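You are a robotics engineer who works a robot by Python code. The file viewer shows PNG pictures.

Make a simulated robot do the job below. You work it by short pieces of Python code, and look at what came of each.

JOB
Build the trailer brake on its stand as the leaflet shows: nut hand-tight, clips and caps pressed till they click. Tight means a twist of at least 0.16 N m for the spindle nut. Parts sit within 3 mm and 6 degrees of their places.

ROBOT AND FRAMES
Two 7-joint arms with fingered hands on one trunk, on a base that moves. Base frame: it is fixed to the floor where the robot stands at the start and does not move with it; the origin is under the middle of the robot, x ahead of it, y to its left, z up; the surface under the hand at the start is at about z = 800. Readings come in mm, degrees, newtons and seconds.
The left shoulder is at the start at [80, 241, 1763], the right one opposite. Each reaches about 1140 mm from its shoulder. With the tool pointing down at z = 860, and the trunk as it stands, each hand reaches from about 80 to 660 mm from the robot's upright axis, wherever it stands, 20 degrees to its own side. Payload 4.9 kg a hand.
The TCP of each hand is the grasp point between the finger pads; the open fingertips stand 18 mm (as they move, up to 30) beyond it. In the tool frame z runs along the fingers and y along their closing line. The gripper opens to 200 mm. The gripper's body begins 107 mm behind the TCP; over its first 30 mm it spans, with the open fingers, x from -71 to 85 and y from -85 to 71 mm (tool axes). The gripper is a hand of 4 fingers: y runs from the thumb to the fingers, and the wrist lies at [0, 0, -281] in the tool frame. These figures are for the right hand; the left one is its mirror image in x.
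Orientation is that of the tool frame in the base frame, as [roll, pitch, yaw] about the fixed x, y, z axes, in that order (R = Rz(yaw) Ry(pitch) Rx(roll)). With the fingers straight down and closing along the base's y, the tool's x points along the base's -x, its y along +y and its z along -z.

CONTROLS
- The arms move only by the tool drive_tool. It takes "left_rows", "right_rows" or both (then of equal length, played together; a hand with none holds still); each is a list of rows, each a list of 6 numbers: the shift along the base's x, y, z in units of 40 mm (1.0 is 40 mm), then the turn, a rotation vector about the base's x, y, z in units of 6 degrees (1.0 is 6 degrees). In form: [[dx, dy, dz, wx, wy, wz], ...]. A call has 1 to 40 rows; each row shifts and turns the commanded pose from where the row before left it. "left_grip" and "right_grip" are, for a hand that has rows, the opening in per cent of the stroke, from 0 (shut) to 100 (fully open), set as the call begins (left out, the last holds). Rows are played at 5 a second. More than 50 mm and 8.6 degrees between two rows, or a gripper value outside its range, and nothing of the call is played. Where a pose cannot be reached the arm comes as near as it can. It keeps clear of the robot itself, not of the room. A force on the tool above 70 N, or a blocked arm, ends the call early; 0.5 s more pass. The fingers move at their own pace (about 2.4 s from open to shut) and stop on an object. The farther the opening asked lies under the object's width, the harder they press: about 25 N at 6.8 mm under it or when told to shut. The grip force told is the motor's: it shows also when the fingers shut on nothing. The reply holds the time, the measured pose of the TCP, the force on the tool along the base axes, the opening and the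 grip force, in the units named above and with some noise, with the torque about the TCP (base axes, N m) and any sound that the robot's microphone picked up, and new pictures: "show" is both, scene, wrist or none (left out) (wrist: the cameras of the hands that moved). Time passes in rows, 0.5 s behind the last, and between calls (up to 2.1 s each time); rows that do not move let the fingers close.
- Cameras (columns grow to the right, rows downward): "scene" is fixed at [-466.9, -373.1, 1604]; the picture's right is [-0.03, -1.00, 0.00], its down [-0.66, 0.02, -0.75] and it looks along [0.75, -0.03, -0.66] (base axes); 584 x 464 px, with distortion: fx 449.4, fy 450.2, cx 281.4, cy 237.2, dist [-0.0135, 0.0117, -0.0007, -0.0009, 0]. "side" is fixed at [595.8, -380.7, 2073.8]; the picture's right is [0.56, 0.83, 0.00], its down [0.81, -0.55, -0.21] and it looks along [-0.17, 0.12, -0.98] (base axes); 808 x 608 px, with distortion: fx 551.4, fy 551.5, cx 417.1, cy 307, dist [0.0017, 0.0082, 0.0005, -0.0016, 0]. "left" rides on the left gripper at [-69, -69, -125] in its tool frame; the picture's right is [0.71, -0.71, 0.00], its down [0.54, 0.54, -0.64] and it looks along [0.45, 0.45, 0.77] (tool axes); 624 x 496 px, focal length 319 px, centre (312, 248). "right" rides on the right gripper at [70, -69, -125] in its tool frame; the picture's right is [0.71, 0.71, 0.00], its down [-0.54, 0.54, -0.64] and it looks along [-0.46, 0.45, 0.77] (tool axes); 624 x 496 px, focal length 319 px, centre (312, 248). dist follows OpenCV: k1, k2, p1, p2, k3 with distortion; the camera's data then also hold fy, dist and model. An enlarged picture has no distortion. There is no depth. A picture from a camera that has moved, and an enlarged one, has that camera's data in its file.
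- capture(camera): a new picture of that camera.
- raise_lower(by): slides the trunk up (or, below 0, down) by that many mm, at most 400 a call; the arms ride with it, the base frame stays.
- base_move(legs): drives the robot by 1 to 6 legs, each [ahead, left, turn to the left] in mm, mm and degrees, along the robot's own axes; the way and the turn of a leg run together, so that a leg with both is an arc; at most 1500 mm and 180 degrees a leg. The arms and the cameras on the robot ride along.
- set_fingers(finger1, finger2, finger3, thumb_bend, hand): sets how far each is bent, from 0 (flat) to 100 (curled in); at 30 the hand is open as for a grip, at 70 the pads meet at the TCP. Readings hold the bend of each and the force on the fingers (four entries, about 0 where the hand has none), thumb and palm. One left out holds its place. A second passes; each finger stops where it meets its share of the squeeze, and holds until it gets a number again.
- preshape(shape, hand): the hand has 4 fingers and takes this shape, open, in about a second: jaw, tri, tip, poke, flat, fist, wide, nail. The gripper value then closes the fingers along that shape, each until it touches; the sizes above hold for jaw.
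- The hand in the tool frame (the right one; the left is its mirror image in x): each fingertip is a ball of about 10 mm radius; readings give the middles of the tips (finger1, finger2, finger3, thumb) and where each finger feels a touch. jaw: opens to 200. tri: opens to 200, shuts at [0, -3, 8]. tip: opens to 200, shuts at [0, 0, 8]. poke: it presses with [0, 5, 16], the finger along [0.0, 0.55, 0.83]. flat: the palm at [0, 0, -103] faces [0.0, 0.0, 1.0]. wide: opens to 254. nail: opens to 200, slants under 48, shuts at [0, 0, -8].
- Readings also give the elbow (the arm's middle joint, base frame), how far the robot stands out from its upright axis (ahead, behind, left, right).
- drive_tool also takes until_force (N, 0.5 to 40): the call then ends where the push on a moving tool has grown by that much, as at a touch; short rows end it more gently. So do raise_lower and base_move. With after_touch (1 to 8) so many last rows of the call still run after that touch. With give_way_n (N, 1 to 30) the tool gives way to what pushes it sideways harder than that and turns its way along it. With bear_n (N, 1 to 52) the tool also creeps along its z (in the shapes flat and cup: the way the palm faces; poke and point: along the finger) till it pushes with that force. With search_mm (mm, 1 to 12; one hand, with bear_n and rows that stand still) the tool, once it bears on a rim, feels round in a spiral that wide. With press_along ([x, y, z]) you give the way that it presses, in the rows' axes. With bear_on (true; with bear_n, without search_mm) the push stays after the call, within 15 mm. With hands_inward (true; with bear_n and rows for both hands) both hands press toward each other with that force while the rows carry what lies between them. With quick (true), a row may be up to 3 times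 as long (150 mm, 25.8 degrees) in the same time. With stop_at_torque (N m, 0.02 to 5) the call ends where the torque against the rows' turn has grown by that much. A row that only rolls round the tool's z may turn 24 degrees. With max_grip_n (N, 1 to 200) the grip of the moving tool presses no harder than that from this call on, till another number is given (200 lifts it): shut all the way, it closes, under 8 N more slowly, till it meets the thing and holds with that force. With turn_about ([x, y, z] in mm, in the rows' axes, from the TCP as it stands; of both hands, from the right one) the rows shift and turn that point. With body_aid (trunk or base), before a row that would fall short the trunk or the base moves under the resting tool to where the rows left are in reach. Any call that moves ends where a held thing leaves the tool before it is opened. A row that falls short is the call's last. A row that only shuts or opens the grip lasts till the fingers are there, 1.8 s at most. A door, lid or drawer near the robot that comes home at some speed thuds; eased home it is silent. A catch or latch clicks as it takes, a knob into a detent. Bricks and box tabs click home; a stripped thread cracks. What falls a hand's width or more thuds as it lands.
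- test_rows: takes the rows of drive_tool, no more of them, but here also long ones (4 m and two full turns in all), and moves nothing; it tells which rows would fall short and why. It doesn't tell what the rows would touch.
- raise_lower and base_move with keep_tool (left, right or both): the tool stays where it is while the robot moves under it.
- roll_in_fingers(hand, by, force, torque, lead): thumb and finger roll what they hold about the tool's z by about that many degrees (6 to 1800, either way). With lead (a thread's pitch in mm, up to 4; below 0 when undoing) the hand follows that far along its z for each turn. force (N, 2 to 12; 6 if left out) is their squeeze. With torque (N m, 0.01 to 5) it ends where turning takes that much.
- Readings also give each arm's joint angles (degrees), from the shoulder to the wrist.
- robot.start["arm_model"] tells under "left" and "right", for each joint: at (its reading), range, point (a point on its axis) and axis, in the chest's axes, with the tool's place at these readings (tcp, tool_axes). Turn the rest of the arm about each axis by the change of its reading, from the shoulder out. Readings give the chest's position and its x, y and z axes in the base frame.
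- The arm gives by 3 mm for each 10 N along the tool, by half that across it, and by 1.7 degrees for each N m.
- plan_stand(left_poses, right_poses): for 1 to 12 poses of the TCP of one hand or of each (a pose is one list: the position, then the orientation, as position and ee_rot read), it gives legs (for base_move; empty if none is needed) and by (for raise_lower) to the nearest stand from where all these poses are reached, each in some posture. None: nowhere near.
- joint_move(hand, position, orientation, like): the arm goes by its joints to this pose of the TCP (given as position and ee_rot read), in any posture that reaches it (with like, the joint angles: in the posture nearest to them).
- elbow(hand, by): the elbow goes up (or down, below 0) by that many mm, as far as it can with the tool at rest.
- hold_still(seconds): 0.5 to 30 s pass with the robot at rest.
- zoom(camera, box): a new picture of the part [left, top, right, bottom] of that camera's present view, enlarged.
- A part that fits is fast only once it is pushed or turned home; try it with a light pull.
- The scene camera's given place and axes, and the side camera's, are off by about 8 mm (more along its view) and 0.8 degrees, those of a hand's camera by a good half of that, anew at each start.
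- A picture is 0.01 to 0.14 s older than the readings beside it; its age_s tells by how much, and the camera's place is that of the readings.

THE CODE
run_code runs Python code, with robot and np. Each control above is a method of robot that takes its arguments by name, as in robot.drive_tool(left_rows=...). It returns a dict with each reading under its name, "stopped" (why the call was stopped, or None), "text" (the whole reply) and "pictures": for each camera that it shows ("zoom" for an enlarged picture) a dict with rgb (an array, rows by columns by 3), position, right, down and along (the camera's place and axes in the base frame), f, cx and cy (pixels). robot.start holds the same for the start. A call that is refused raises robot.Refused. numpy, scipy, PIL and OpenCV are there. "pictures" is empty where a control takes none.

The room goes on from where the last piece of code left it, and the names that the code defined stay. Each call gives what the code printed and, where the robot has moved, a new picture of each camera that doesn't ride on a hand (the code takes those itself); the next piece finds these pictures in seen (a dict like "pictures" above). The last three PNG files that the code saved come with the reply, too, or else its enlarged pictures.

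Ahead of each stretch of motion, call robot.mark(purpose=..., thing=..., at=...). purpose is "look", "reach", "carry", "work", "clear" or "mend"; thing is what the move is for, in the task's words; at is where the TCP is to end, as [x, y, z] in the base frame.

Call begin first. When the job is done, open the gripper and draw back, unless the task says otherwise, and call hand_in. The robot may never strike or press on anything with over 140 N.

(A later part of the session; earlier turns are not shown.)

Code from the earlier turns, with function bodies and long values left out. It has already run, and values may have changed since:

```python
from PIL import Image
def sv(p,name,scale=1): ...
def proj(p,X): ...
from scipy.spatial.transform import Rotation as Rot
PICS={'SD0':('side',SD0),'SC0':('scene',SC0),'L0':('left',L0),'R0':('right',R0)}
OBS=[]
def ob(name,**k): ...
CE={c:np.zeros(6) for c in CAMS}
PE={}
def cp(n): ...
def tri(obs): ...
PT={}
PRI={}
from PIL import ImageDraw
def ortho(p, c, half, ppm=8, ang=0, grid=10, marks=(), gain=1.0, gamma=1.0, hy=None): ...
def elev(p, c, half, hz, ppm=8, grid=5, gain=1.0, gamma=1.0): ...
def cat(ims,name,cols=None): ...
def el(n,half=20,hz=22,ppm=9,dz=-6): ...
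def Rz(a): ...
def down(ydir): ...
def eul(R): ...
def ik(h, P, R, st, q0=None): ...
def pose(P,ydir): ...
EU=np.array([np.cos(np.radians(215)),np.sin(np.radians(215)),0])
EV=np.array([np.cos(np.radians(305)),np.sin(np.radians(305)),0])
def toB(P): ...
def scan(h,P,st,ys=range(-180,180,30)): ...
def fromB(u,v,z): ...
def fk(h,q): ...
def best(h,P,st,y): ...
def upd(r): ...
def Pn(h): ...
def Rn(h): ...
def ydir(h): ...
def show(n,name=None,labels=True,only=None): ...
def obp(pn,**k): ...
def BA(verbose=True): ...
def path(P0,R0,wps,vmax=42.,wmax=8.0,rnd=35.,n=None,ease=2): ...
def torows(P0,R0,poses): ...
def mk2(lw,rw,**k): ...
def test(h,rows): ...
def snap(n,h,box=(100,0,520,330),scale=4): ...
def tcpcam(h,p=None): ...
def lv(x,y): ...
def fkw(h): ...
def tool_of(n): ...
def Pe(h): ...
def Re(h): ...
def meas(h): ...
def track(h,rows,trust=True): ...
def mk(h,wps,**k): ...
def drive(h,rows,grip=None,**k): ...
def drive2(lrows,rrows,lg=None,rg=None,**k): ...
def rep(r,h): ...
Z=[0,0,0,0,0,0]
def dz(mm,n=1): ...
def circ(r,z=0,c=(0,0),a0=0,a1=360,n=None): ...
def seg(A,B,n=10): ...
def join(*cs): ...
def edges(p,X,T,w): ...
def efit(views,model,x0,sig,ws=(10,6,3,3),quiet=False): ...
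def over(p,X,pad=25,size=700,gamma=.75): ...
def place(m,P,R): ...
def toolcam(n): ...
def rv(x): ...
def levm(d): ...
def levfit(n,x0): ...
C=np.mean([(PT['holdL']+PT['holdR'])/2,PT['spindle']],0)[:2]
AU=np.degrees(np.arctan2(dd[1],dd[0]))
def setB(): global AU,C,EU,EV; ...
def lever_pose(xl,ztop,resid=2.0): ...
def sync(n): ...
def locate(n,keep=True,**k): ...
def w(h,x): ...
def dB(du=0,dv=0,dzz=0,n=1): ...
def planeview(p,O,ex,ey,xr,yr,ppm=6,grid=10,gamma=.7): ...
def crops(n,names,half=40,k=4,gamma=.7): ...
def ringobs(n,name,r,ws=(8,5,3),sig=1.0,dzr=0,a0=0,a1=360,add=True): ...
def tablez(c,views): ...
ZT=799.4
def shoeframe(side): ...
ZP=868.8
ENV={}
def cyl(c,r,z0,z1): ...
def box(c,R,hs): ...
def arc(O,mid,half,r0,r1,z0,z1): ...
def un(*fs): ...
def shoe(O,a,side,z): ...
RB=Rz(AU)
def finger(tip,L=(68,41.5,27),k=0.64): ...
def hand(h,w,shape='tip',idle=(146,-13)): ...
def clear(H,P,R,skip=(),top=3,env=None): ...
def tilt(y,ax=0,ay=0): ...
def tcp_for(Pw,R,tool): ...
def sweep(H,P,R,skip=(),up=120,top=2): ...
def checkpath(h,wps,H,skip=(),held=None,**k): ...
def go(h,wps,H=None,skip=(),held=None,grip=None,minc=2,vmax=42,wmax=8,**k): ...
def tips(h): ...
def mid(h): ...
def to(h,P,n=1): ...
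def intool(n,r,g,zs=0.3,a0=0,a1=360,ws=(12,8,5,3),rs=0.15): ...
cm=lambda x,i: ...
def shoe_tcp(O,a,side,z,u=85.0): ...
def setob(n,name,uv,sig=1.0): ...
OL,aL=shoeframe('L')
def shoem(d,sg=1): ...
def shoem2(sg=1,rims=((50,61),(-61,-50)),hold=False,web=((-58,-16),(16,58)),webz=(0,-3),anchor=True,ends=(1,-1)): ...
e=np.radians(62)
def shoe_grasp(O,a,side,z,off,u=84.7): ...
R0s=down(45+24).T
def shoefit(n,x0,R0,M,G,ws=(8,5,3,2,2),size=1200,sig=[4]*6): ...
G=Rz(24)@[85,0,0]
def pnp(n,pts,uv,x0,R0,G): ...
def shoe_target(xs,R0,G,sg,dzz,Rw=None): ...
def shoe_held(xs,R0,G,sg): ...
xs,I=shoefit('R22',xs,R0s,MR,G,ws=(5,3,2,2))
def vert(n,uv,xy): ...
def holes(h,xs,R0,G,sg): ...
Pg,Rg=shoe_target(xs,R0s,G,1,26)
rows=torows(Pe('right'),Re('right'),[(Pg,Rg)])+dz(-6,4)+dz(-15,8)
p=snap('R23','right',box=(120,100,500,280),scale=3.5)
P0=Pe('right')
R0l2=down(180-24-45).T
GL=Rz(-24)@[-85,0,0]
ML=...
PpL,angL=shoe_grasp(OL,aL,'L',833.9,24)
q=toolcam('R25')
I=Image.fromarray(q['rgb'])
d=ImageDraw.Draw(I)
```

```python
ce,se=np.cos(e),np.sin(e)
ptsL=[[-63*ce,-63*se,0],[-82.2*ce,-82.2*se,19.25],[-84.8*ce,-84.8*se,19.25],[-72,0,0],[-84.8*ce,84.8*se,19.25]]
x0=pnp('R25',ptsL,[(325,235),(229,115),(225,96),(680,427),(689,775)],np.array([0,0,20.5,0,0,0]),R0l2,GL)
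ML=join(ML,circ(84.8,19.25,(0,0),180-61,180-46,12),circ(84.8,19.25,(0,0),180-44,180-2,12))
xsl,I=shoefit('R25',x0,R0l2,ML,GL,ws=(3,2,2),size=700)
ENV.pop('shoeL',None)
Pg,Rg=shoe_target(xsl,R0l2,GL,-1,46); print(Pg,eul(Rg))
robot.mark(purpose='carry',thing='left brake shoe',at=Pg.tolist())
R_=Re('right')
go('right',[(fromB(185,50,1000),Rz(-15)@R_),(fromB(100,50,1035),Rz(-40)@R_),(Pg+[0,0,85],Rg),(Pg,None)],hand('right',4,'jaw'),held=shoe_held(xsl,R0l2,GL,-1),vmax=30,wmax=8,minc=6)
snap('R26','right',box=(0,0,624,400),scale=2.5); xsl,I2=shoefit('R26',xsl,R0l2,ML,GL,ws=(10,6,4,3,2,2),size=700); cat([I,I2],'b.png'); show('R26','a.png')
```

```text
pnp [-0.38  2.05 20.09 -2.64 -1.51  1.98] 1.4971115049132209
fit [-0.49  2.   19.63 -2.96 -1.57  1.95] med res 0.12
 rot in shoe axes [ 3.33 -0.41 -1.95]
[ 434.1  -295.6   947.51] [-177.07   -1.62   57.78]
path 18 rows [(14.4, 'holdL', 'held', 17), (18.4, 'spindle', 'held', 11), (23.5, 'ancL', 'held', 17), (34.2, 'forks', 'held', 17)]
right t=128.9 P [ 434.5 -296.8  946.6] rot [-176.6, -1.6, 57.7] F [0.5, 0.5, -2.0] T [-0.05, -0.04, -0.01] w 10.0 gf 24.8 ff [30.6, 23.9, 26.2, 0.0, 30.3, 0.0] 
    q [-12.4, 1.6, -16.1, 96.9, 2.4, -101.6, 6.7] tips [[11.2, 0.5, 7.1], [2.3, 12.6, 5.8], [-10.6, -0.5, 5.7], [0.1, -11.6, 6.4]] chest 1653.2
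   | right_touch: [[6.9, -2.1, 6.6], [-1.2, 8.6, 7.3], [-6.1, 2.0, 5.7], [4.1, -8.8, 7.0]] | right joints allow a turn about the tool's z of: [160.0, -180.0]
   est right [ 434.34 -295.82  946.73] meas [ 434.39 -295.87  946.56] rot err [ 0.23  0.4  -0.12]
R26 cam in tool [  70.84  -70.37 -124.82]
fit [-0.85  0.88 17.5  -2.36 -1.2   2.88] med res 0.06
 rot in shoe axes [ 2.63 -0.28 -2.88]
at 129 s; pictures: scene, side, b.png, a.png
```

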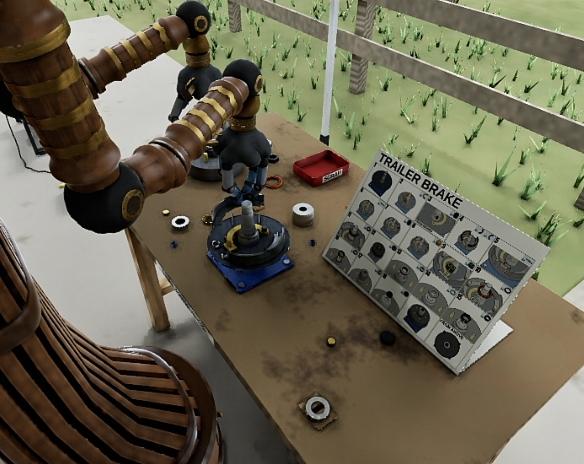

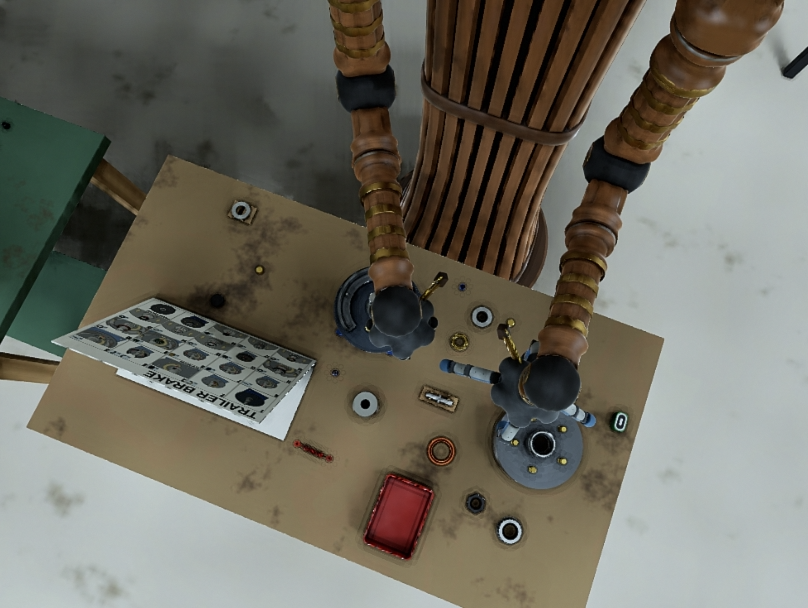

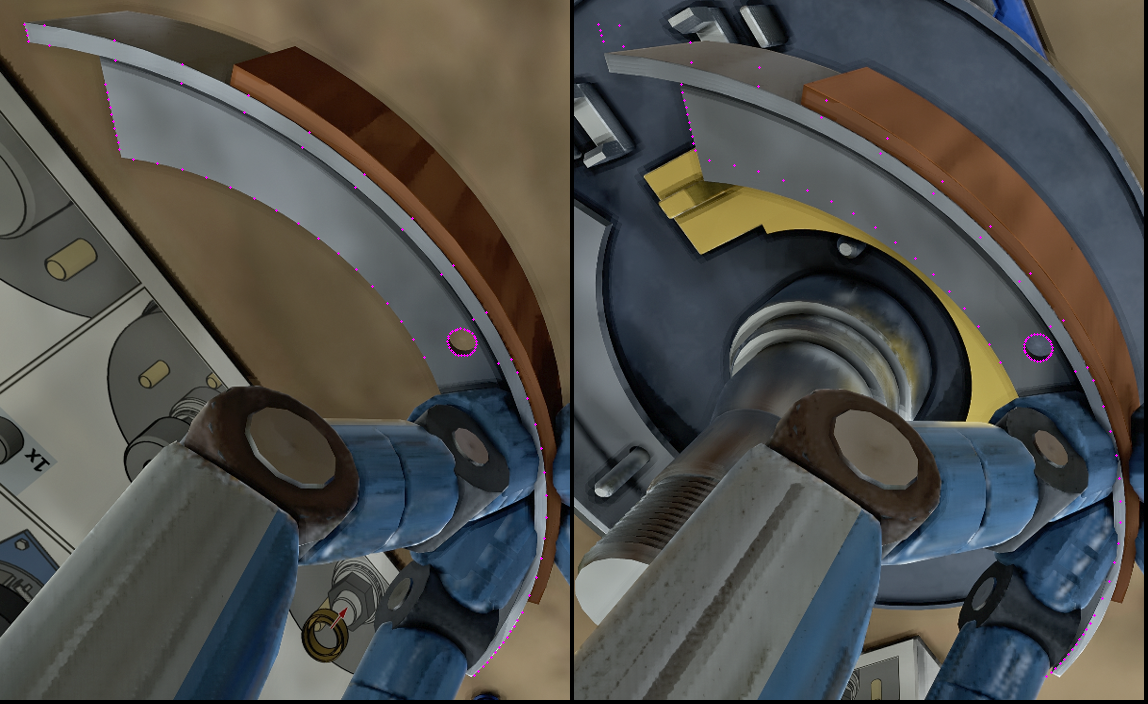

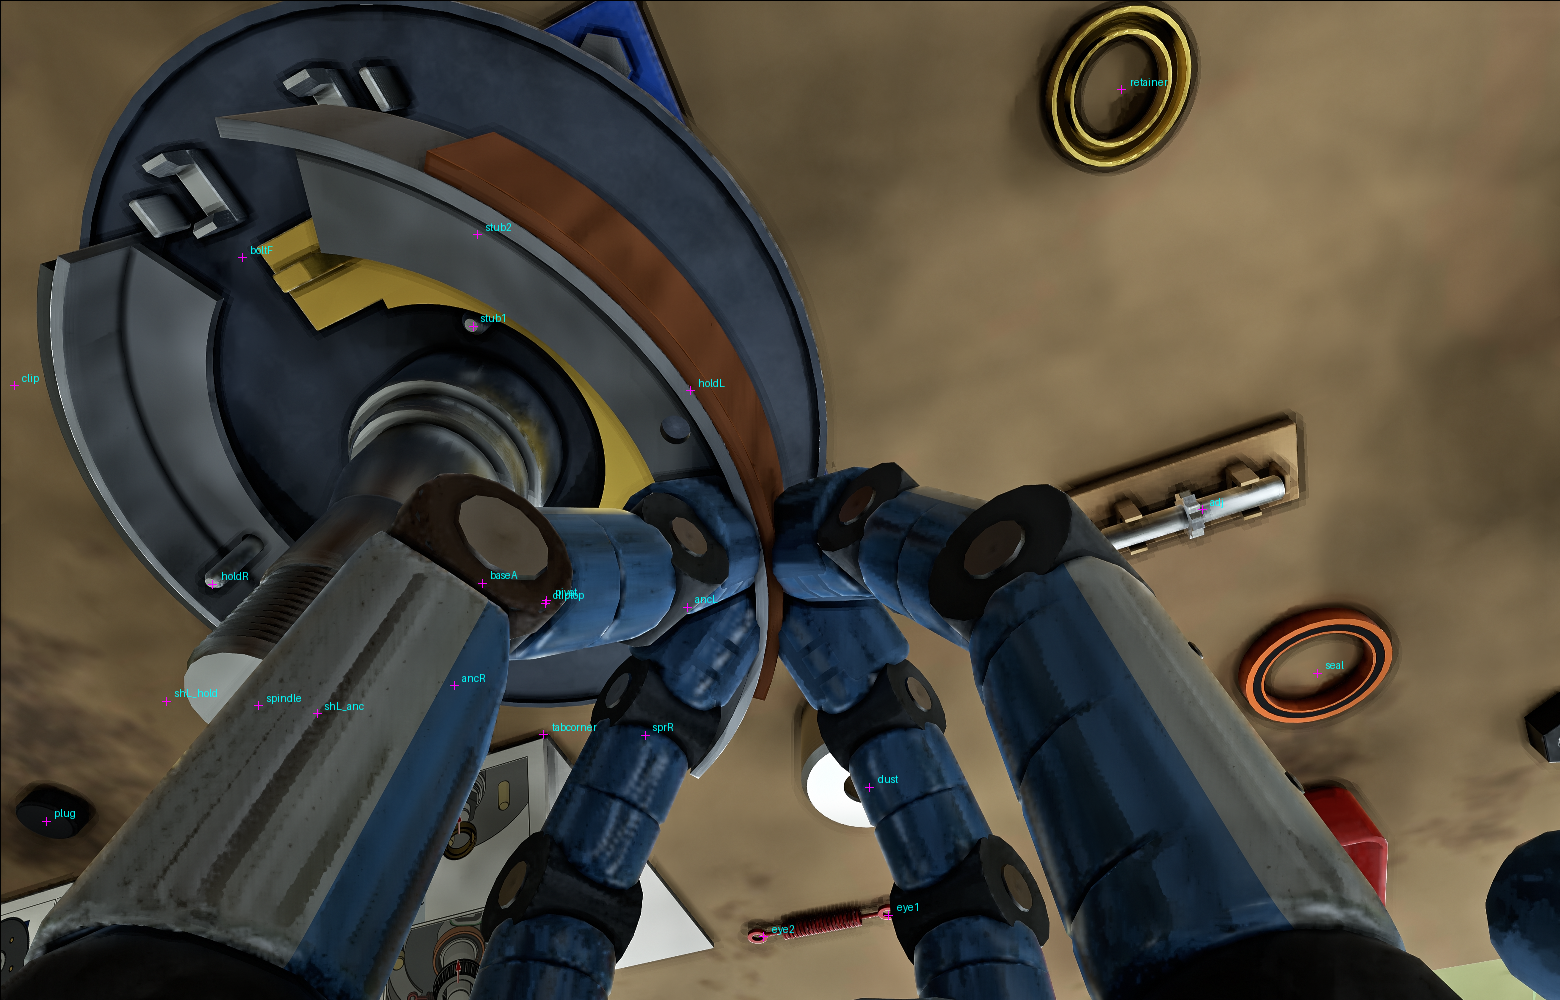

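```python
x0=pnp('R26',ptsL,[(321,251),(221,137),(216,118),(675,430),(698,778)],xsl,R0l2,GL)
xsl,I=shoefit('R26',x0,R0l2,ML,GL,ws=(2.5,2,2),size=700)
I2=ringobs('R26','retainer',17.3,ws=(5,3,2)); I3=ringobs('R26','seal',28.7,ws=(5,3,2))
ob('eye2',SD0=(643,1578),R22=(1459,688),R21=(1441,663),R26=(757,936))
obp('R26',holdR=(212,582),stub1=(471,325),plug=(48,821,2),tabcorner=(545,734,2))
s=BA(False); setB(); print(CE['right'],PE['R26'],[ (o[0],(proj(cp('R26'),PT[o[0]])-o[2]).round(1).tolist()) for o in OBS if o[1]=='R26']); sync('R26')
holes('right',xsl,R0l2,GL,-1)
Pg,Rg=shoe_target(xsl,R0l2,GL,-1,28); print(Pg-Pe('right'))
robot.mark(purpose='carry',thing='left brake shoe',at=(Pg-[0,0,28]).tolist())
drive('right',mk('right',[(Pg,Rg)],n=4))
snap('R27','right',box=(0,0,624,400),scale=2.5); cat([I,I2,I3],'b.png'); show('R27','a.png',only=['holdR','stub1','retainer','seal','holdL','ancL','eye2'])
```

```text
pnp [-0.23  2.15 20.04 -3.29 -1.68 -0.21] 0.97297551312721
fit [-0.22  2.05 19.64 -3.55 -1.86 -0.33] med res 0.13
 rot in shoe axes [ 3.98 -0.47  0.33]
R26 retainer d [-0.48 -0.06] r 17.64 [1120.31   89.74]
R26 seal d [-1.71  1.03] r 27.86 [1315.63  670.54]
[ 3.8   0.36 -4.14  0.7  -0.15  0.09] [ 0.19  0.39 -0.27 -0.06  0.02  0.02] [('retainer', [-0.6, -0.5]), ('seal', [0.5, 1.0]), ('eye2', [0.0, -0.0]), ('holdR', [0.3, 0.4]), ('stub1', [0.4, -0.1]), ('plug', [-1.2, -0.7]), ('tabcorner', [-1.5, -0.2])]
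sync right by [0.27 0.65 0.33] [-0.05 -0.05 -0.06]
hold hole-pin (u,v,z) [ 0.24  0.15 21.49]
anc hole-pin (u,v,z) [-2.11  1.08 32.1 ]
[ -0.78  -0.86 -17.54]
right t=130.2 P [ 432.9 -296.2  929. ] rot [-176.5, -1.8, 55.4] F [-0.5, 0.1, -2.3] T [-0.05, -0.05, -0.02] w 9.8 gf 24.7 ff [31.9, 24.0, 26.2, 0.0, 32.1, 0.1] 
    q [-12.2, 1.5, -15.8, 94.6, 2.7, -99.2, 8.4] tips [[11.2, 0.5, 7.1], [2.3, 12.6, 5.8], [-10.6, -0.5, 5.7], [0.1, -11.6, 6.4]] chest 1653.2
   | right_touch: [[6.8, -1.6, 6.6], [-1.6, 7.1, 7.0], [-6.2, 2.8, 6.3], [2.5, -7.8, 7.0]] | right joints allow a turn about the tool's z of: [160.0, -180.0]
   est right [ 433.8  -296.11  929.49] meas [ 433.53 -296.7   929.2 ] rot err [-0.05 -0.02 -0.08]
R27 cam in tool [  69.08  -67.69 -125.6 ]
at 130 s; pictures: scene, side, b.png, a.png
```

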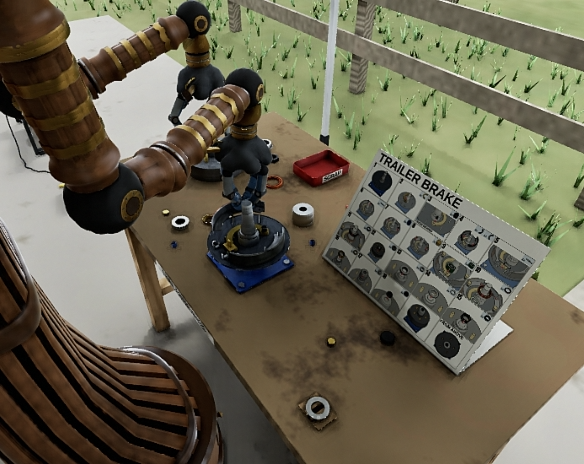

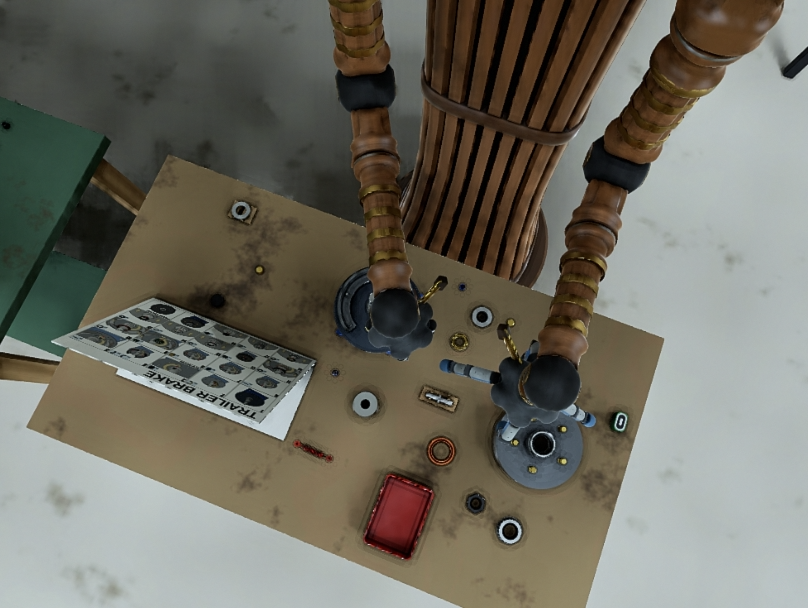

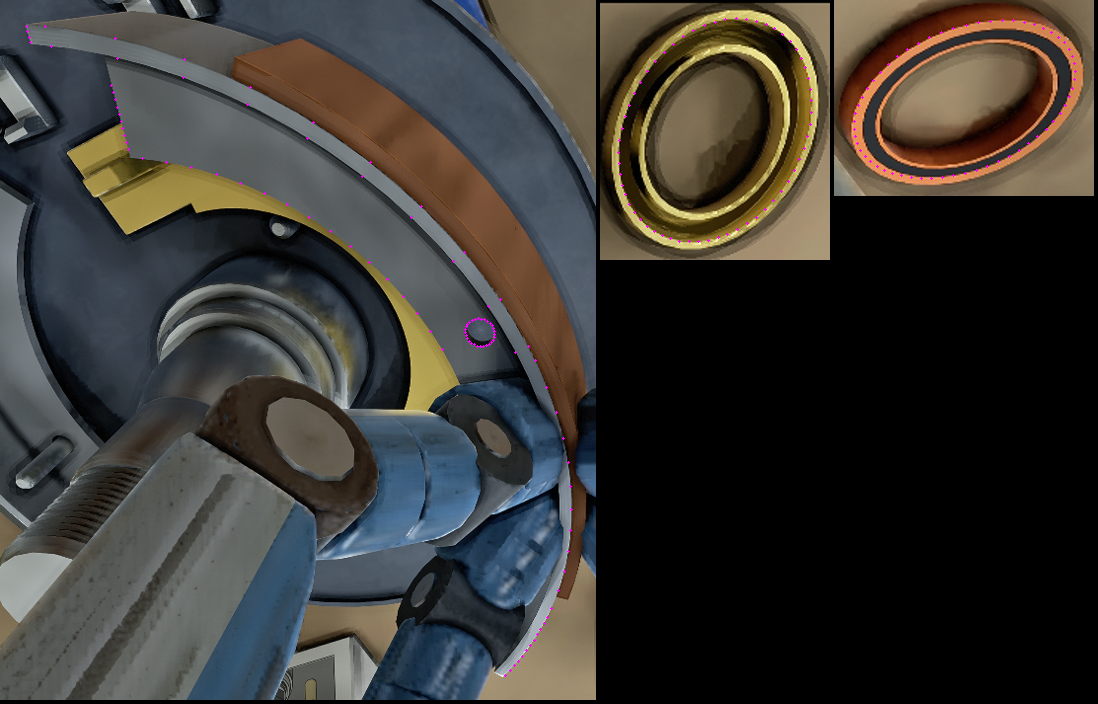

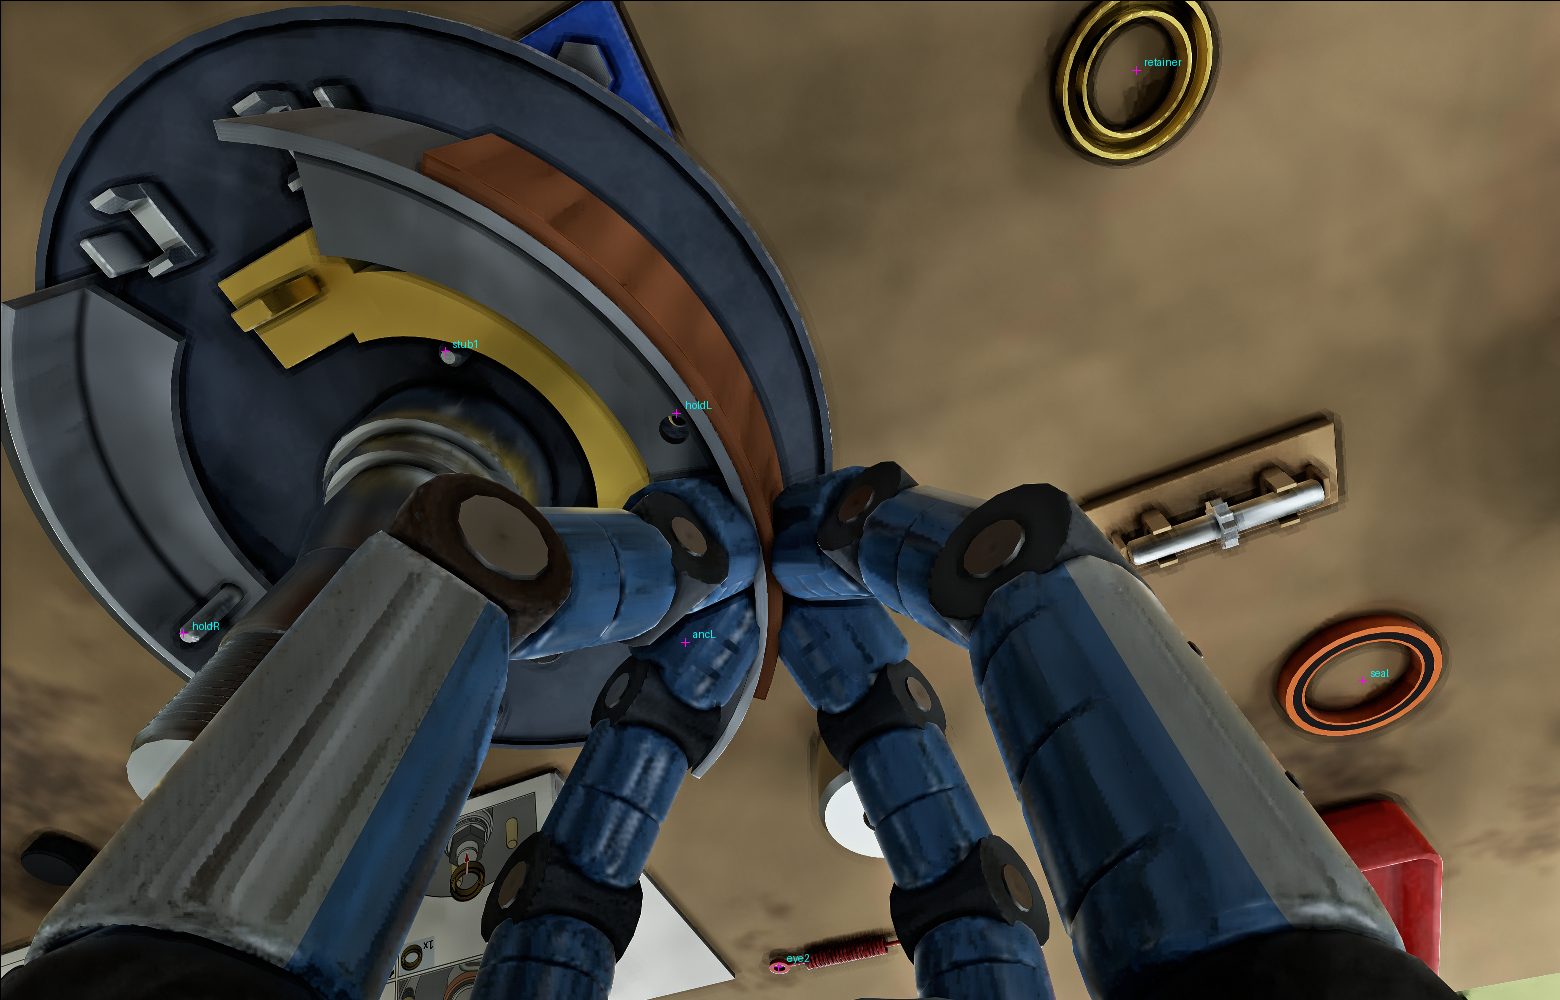

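```python
x0=pnp('R27',ptsL,[(318,254),(218,140),(214,120),(674,430),(698,778)],xsl,R0l2,GL)
xsl,I=shoefit('R27',x0,R0l2,ML,GL,ws=(2.5,2,2),size=700)
locate('R27',holdR=(187,636),stub1=(448,357),retainer=(1134,73,2),seal=(1364,681,2),eye2=(779,967,1.5))
holes('right',xsl,R0l2,GL,-1)
Pg,Rg=shoe_target(xsl+[0,0,0,0,0,-.15],R0l2,GL,-1,26.5); print(Pg-Pe('right'),np.degrees(Rot.from_matrix(Rg@Re('right').T).as_rotvec()))
rows=torows(Pe('right'),Re('right'),[(Pg,Rg)])+dz(-6,4)+dz(-23,12)
drive('right',rows,until_force=4.5)
p=snap('SC2','scene',box=(200,190,297,290),scale=8); sv(p,'a.png')
```

```text
pnp [-0.33  2.06 20.15 -2.71 -2.32 -0.27] 1.1743735042123262
fit [ 0.03  1.91 19.28 -3.67 -1.88 -0.69] med res 0.11
 rot in shoe axes [ 4.1  -0.44  0.69]
locate R27 [-0.15 -0.53 -0.68  0.02 -0.03  0.04] res [ 0.1  0.5 -0.5 -1.3  0.8  0.6 -0.7  0.6  0.6  0.1]
sync right by [-0.03 -0.27  0.12] [-0.   -0.01 -0.12]
hold hole-pin (u,v,z) [0.29 0.18 4.5 ]
anc hole-pin (u,v,z) [-0.12  0.13 14.79]
[ 0.06  0.07 -1.95] [ 0.08  0.12 -0.4 ]
right t=134.2 P [ 433.7 -295.9  900.4] rot [-176.6, -1.8, 54.9] F [0.4, -0.4, -1.2] T [-0.04, -0.02, -0.01] w 10.4 gf 25.2 ff [32.2, 26.4, 26.7, 0.1, 33.9, 0.0] 
    q [-12.3, 1.6, -15.8, 90.7, 2.7, -95.3, 8.7] tips [[11.2, 0.5, 7.1], [2.3, 12.6, 5.8], [-10.6, -0.5, 5.7], [0.1, -11.6, 6.4]] chest 1653.2
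STOPPED stopped in row 17 (right hand): the force on the tool changed by as much as was asked; the commanded pose now lies on the row's line, as far along as the tool got
   | right_touch: [[6.6, -2.1, 6.8], [-0.6, 7.1, 6.2], [-6.0, 2.2, 6.4], [2.7, -8.1, 7.0]] | right joints allow a turn about the tool's z of: [160.0, -180.0] | stopped in row 17 (right hand): the force on the tool changed by as much as was asked; the commanded pose now lies on the row's line, as far along as the tool got
   est right [ 433.73 -295.94  901.55] meas [ 433.73 -295.94  901.55] rot err [-0.21 -0.17 -0.04]
at 134 s; pictures: scene, side, a.png
```

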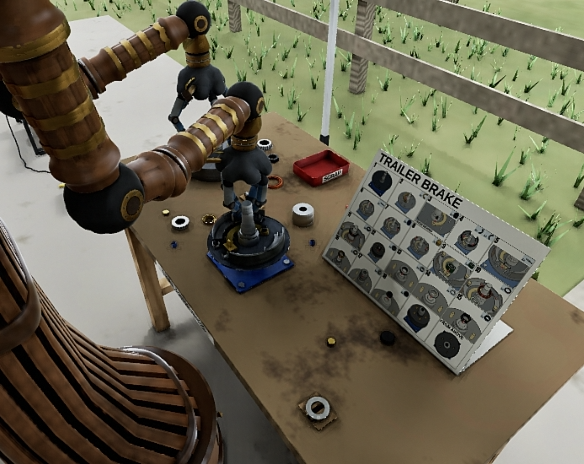

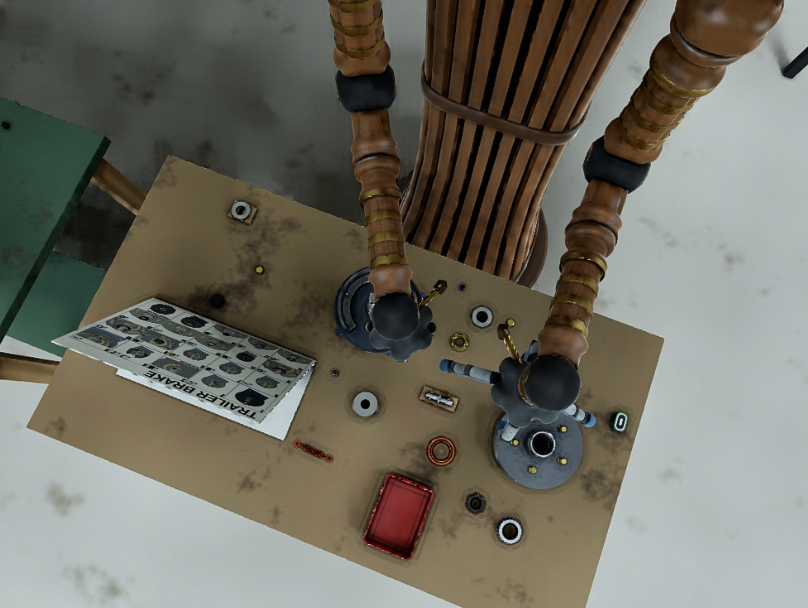

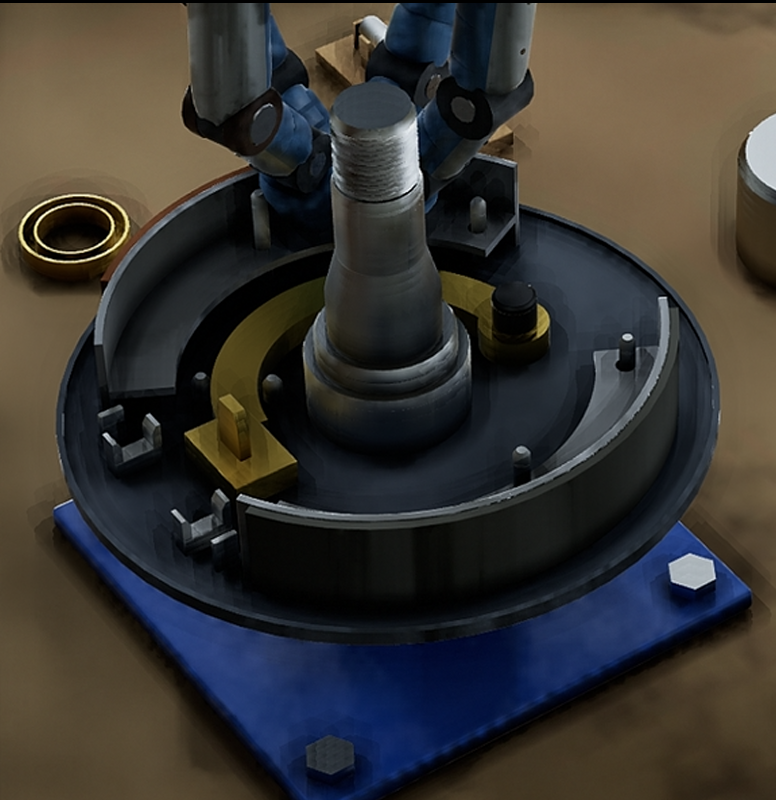

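```python
ENV['shoeL']=shoe(C,AU,'L',ZP)
snap('R28','right',box=(0,0,624,400),scale=5)
def segs_box(c,hs):
    c=np.array(c,float); hs=np.array(hs,float); out=[]
    for ax in range(3):
        o=[i for i in range(3) if i!=ax]
        for s1 in(-1,1):
            for s2 in(-1,1):
                a=c.copy(); a[o[0]]+=s1*hs[o[0]]; a[o[1]]+=s2*hs[o[1]]; b=a.copy(); a[ax]-=hs[ax]; b[ax]+=hs[ax]; out.append((a,b))
    return out
def wire(n,boxes,frame,cen,half,size=600,gamma=.6):
    p=cp(n); uv=proj(p,frame(*cen)); k0=p['f']/((frame(*cen)-p['position'])@p['along'])*half
    lo=np.floor(uv-k0).astype(int); hi=lo+int(2*k0); k=size/int(2*k0)
    I=Image.fromarray((255*(p['rgb']/255)**gamma).astype(np.uint8)).crop((*lo,*hi)).resize((size,size),Image.BICUBIC); d=ImageDraw.Draw(I,'RGBA')
    for c,hs in boxes:
        for a,b in segs_box(c,hs): d.line([tuple((proj(p,frame(*a))-lo+.5)*k),tuple((proj(p,frame(*b))-lo+.5)*k)],fill=(255,0,255,150))
    d.text((2,2),'%s lo=%s k=%.3f'%(n,lo,k),fill=(0,255,255)); return I
FB=[((20,-77+t*7,ZP+8),(2.5,1.5,8)) for t in(-1,1)]+[((33,-77,ZP+6),(1,4,6))]
cat([wire(n,FB,fromB,(24,-77,ZP+8),20) for n in('R27','SC2','SD2','L11','R21','R26')],'a.png',3)
```

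```text
R28 cam in tool [  69.39  -69.29 -127.3 ]
at 134 s; pictures: a.png
```

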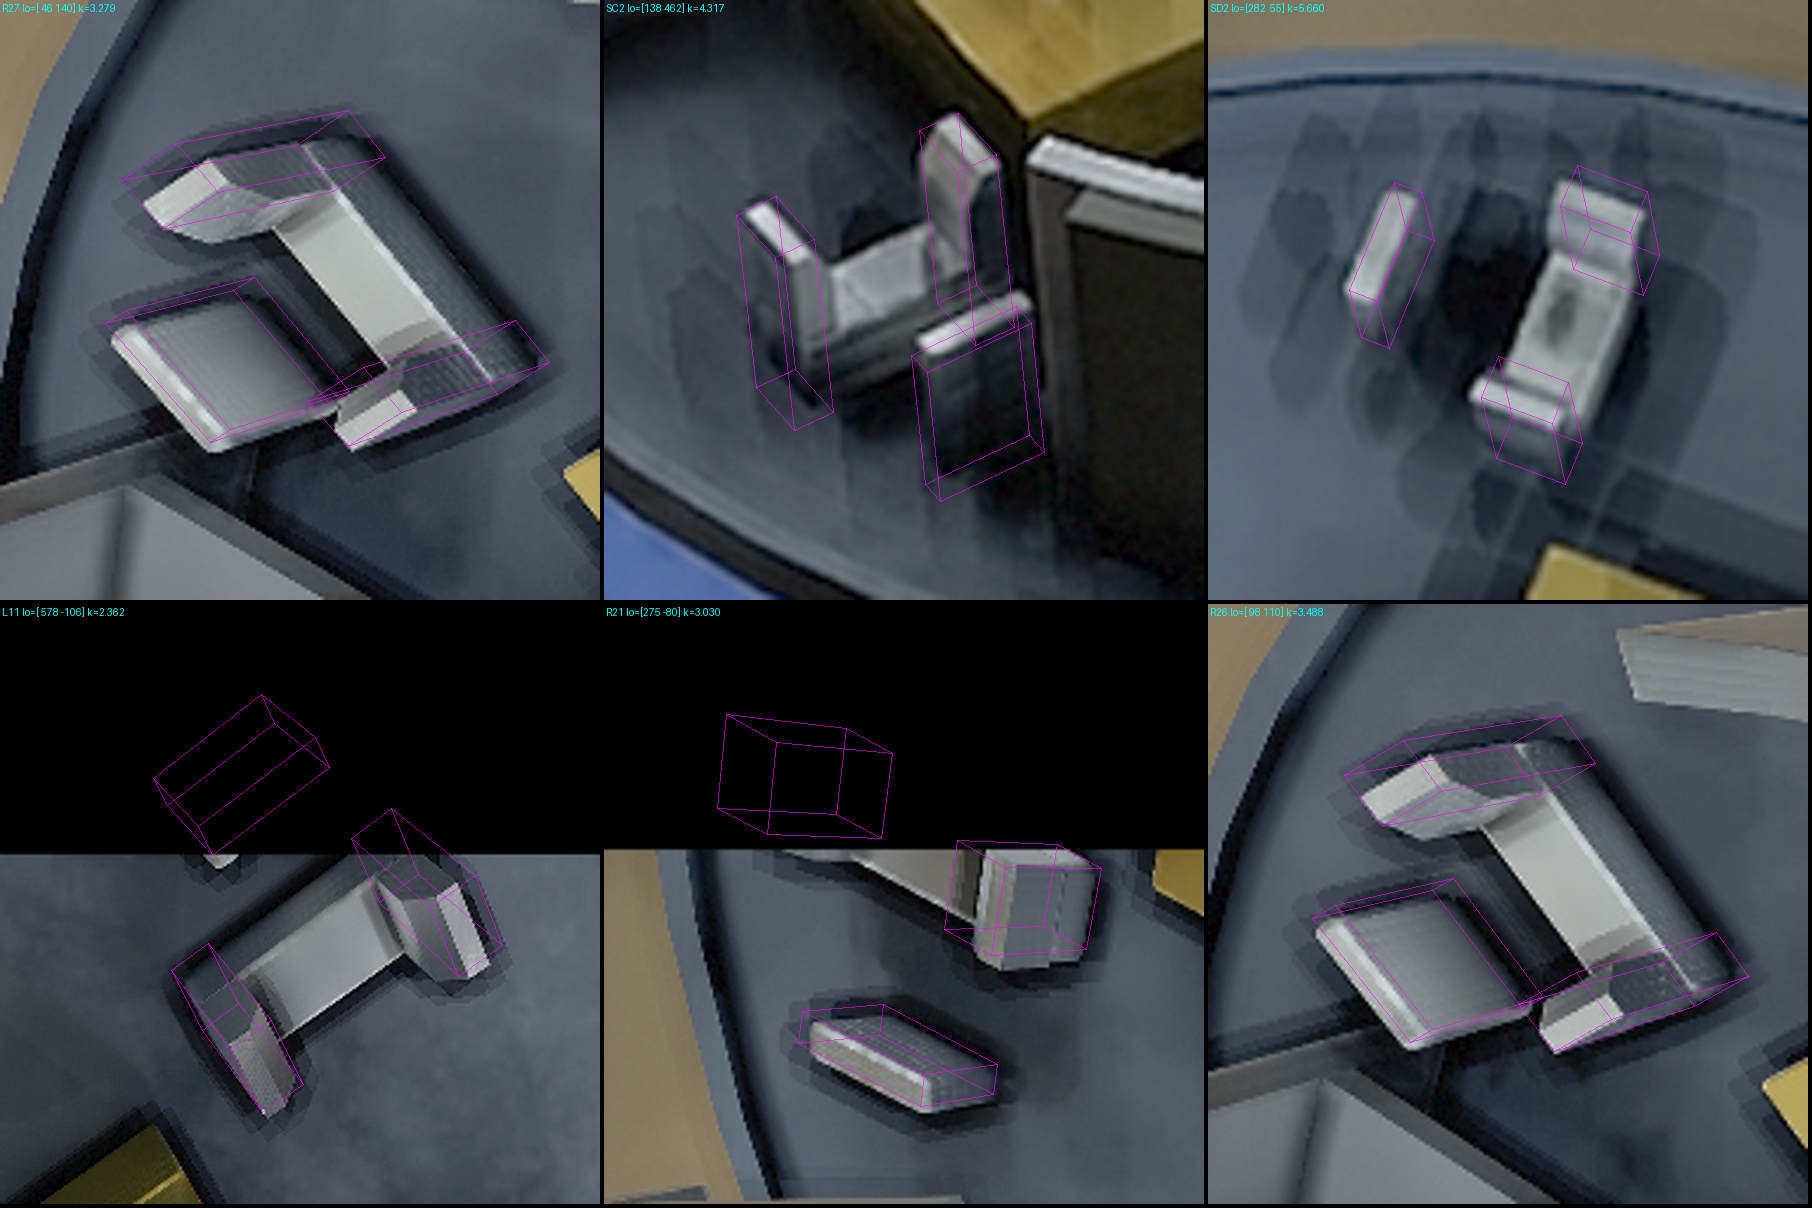

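```python
A0=toB(PT['adj']); print(A0)
def rodm(x,p):
    # silhouette lines of a cylinder: centre x[:3], direction angle x[3], radius x[4]
    c=x[:3]; a=Rz(x[3])[:,0]; v=c-p['position']; v-=a*(v@a); n=np.cross(a,v); n/=np.linalg.norm(n)
    return join(*[seg(c+s*x[4]*n+t0*a,c+s*x[4]*n+t1*a,8) for s in(-1,1) for t0,t1 in((5,15),(-15,-5),(25,30),(-30,-25))])
ends={'R27':[(1134,554),(1323,490)],'SD0':[(1417,1285),(1574,1340)],'L2':[(648,1068),(808,1016)],'R12':[(511,917),(553,1024)],'L1':[(546,595),(459,688)]}
E=[tri([(cp(n),v[i]) for n,v in ends.items()]) for i in(0,1)]; print(toB(E[0]),toB(E[1]))
Ac=(E[0]+E[1])/2; fr=lambda u,v,z: np.array([Ac[0],Ac[1],0])+u*EU+v*EV+[0,0,z]
zz=Ac[2]
HB=[((s*20,t*7,zz-5),(2.5,1.5,8)) for t in(-1,1) for s in(-1,1)]+[((0,0,zz),(31,5,5)),((0,0,zz),(2,8.5,8.5)),((0,0,ZT+2),(41,16,2))]+[((s*33,0,zz-6),(1,4,6)) for s in(-1,1)]
cat([wire(n,HB,fr,(0,0,zz-4),46,size=800) for n in('R27','SD0','L2','R12')],'a.png',2)
```

```text
[-203.43  134.45  817.  ]
[-168.23  135.05  817.89] [-230.36  135.41  817.96]
at 134 s; pictures: a.png
```

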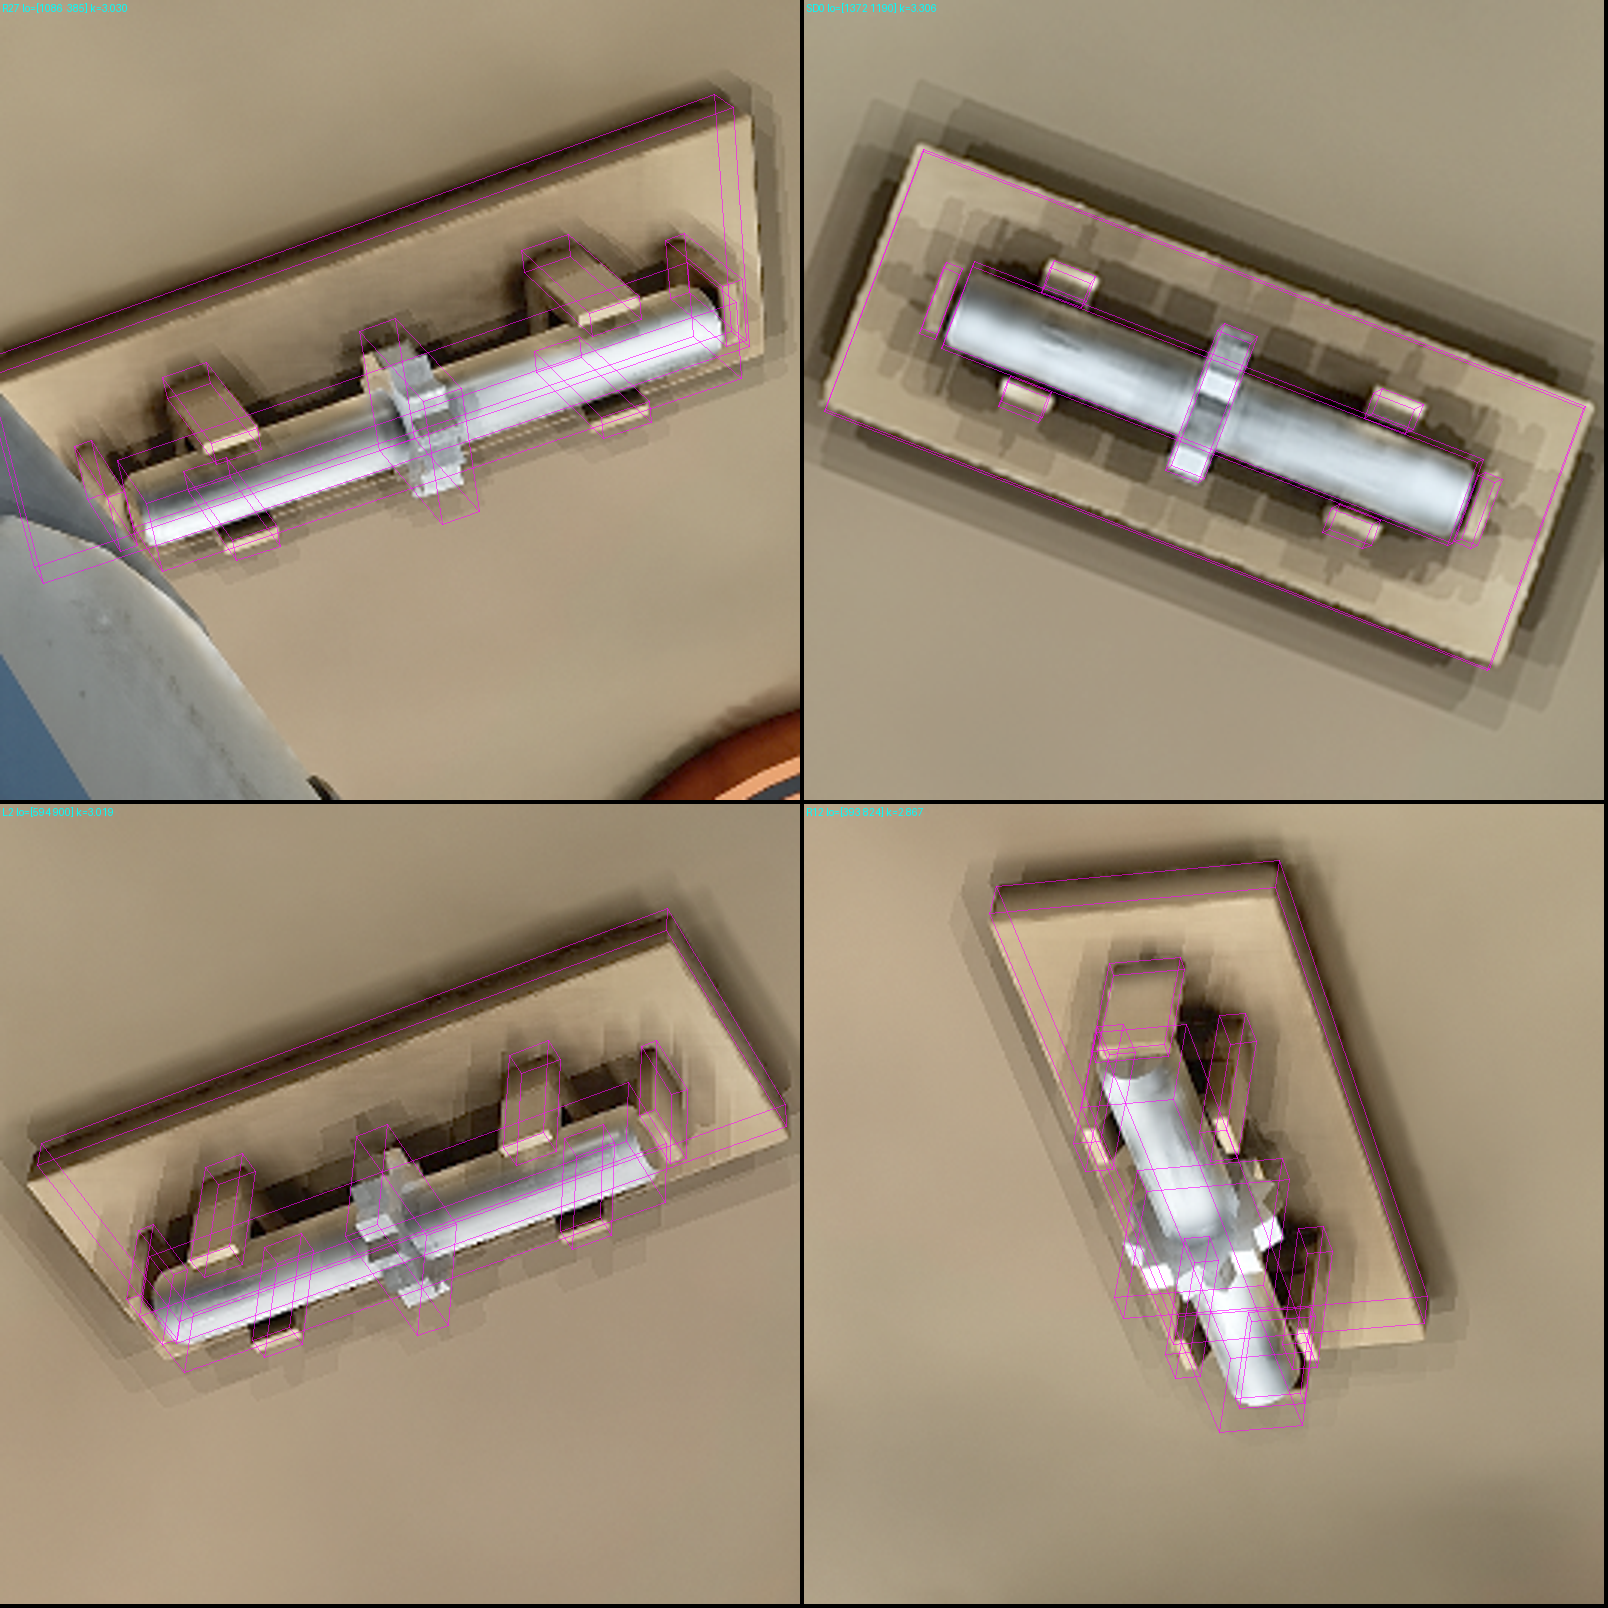

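```python
TB=[((0.5,-52,ZP+8+9),(6,2,9)),((0.5,-52,ZP+4),(15,10.5,4))]
cat([wire(n,TB,fromB,(0,-52,ZP+16),22,size=450) for n in('R27','SC2','SD2','R12')],'a.png',4)
def hand(h,w,shape='tip',idle=(146,-13),rs=(12,11,9.5)):
    S=[];N=[]
    z=8 if shape!='nail' or w>48 else -8.5
    for nm,dr,tip in (('f2',(0,1),(w/2+9.5,z)),('th',(0,-1),(w/2+9.5,z)),('+x',(1,0),idle if shape!='jaw' else (w/2+9.5,8)),('-x',(-1,0),idle if shape!='jaw' else (w/2+9.5,8))):
        for tp in (tip if isinstance(tip,list) else [tip]):
            f=finger(tp,k=-0.1 if nm=='th' and z>0 else 0.64); f[f[:,2]==10,2]=9.5
            nl=f[-1].copy(); f=f[:-1]; S+=[[r*dr[0],r*dr[1],zz,rad] for r,zz,rad in f]; N+=[nm]*len(f)
            for s in(-4,0,4): S.append([nl[0]*dr[0]+s*dr[1],nl[0]*dr[1]+s*dr[0],nl[1]+.3,1.5]); N.append(nm+'n')
    for r,zz,rad in ((0,-118,15),(20,-118,15),(40,-118,15),(56,-118,15),(45,-145,22),(25,-180,20),(25,-220,22),(20,-281,35)):
        for a in np.radians(np.arange(0,360,15 if r else 360)): S.append([r*np.cos(a),r*np.sin(a),zz,rad]); N.append('palm')
    sx=-1 if h=='left' else 1
    for p,rad in (([76*sx,-76,-137],18),([60*sx,-60,-145],12),([45*sx,-45,-150],12)): S.append([*p,rad]); N.append('cam')
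    return np.array(S),np.array(N)
print(finger((25,6),k=-0.1)[[8,15,21]],finger((16,7))[[8,15,21]])
VA=-76.3
ENV['forks']=un(*[box(fromB(s*20,VA+t*6.8,ZP+8),RB,[3,1.3,8]) for s in(-1,1) for t in(-1,1)],*[box(fromB(s*33,VA,ZP+6.7),RB,[1,4,6.7]) for s in(-1,1)])
ENV['tang']=un(box(fromB(0.5,-52,ZP+8+7.5),RB,[6,2,7.5]),box(fromB(0.5,-52,ZP+8+9),RB,[4,2,9]))
ENV['holder']=un(box(fr(0,0,ZT+2.7),RB,[42,16,2.7]),*[box(fr(s*20,t*7,812),RB,[3,1,7.5]) for t in(-1,1) for s in(-1,1)],*[box(fr(s*33,0,811),RB,[1,4,7]) for s in(-1,1)]); ENV.pop('adj',None)
Hq=hand('left',13.6,'tip',(136,-8))
for yd in (-90,90,-20.4,159.6):
    for t in (0,8,15):
        R=rv(EU*t)@down(yd); out=[]
        for D in (5,8,11,14):
            P=tcp_for(fromB(0,VA,880+D),R,[0,0,8.5]); out.append(clear(Hq,P,R,top=1)[0])
        print(yd,t,toB(fromB(0,0,0)+R[:,2]*-100)[1].round(),out)
```

```text
[[ 69.38 -46.14  12.  ]
 [ 41.34 -15.54  11.  ]
 [ 25.01   5.96  10.  ]] [[ 59.   -45.03  12.  ]
 [ 37.44  -9.57  11.  ]
 [ 16.04   6.89  10.  ]]
-90 0 0.0 [(-2.7, 'lever', 'f2n'), (-1.9, 'tang', 'f2'), (-1.3, 'tang', 'f2'), (0.1, 'tang', 'f2')]
-90 8 -14.0 [(-1.7, 'lever', 'f2n'), (-1.0, 'tang', 'f2'), (0.2, 'tang', 'f2'), (0.9, 'tang', 'f2')]
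-90 15 -26.0 [(-0.6, 'tang', 'f2'), (-0.4, 'forks', 'th'), (0.2, 'forks', 'th'), (1.5, 'forks', 'th')]
90 0 0.0 [(-3.6, 'lever', 'thn'), (-1.6, 'tang', 'th'), (-0.7, 'tang', 'th'), (0.2, 'tang', 'th')]
90 8 -14.0 [(-1.6, 'lever', 'thn'), (-0.4, 'tang', 'th'), (0.2, 'tang', 'th'), (0.9, 'tang', 'th')]
90 15 -26.0 [(-0.4, 'forks', 'f2'), (-0.3, 'forks', 'f2'), (0.2, 'forks', 'f2'), (1.6, 'forks', 'f2')]
-20.4 0 0.0 [(-2.7, 'lever', 'f2n'), (-1.3, 'tang', 'f2'), (-0.6, 'tang', 'f2'), (0.6, 'tang', 'f2')]
-20.4 8 -14.0 [(-1.7, 'lever', 'f2n'), (-0.4, 'tang', 'f2'), (0.5, 'tang', 'f2'), (1.4, 'tang', 'f2')]
-20.4 15 -26.0 [(-0.3, 'forks', 'th'), (-0.3, 'forks', 'th'), (0.2, 'forks', 'th'), (1.6, 'forks', 'th')]
159.6 0 0.0 [(-3.6, 'lever', 'thn'), (-1.0, 'tang', 'th'), (-0.2, 'tang', 'th'), (0.5, 'tang', 'th')]
159.6 8 -14.0 [(-1.6, 'lever', 'thn'), (0.0, 'forks', 'f2'), (0.5, 'tang', 'th'), (1.4, 'tang', 'th')]
159.6 15 -26.0 [(-0.3, 'forks', 'f2'), (-0.3, 'forks', 'f2'), (0.3, 'forks', 'f2'), (1.6, 'forks', 'f2')]
at 134 s; pictures: a.png
```

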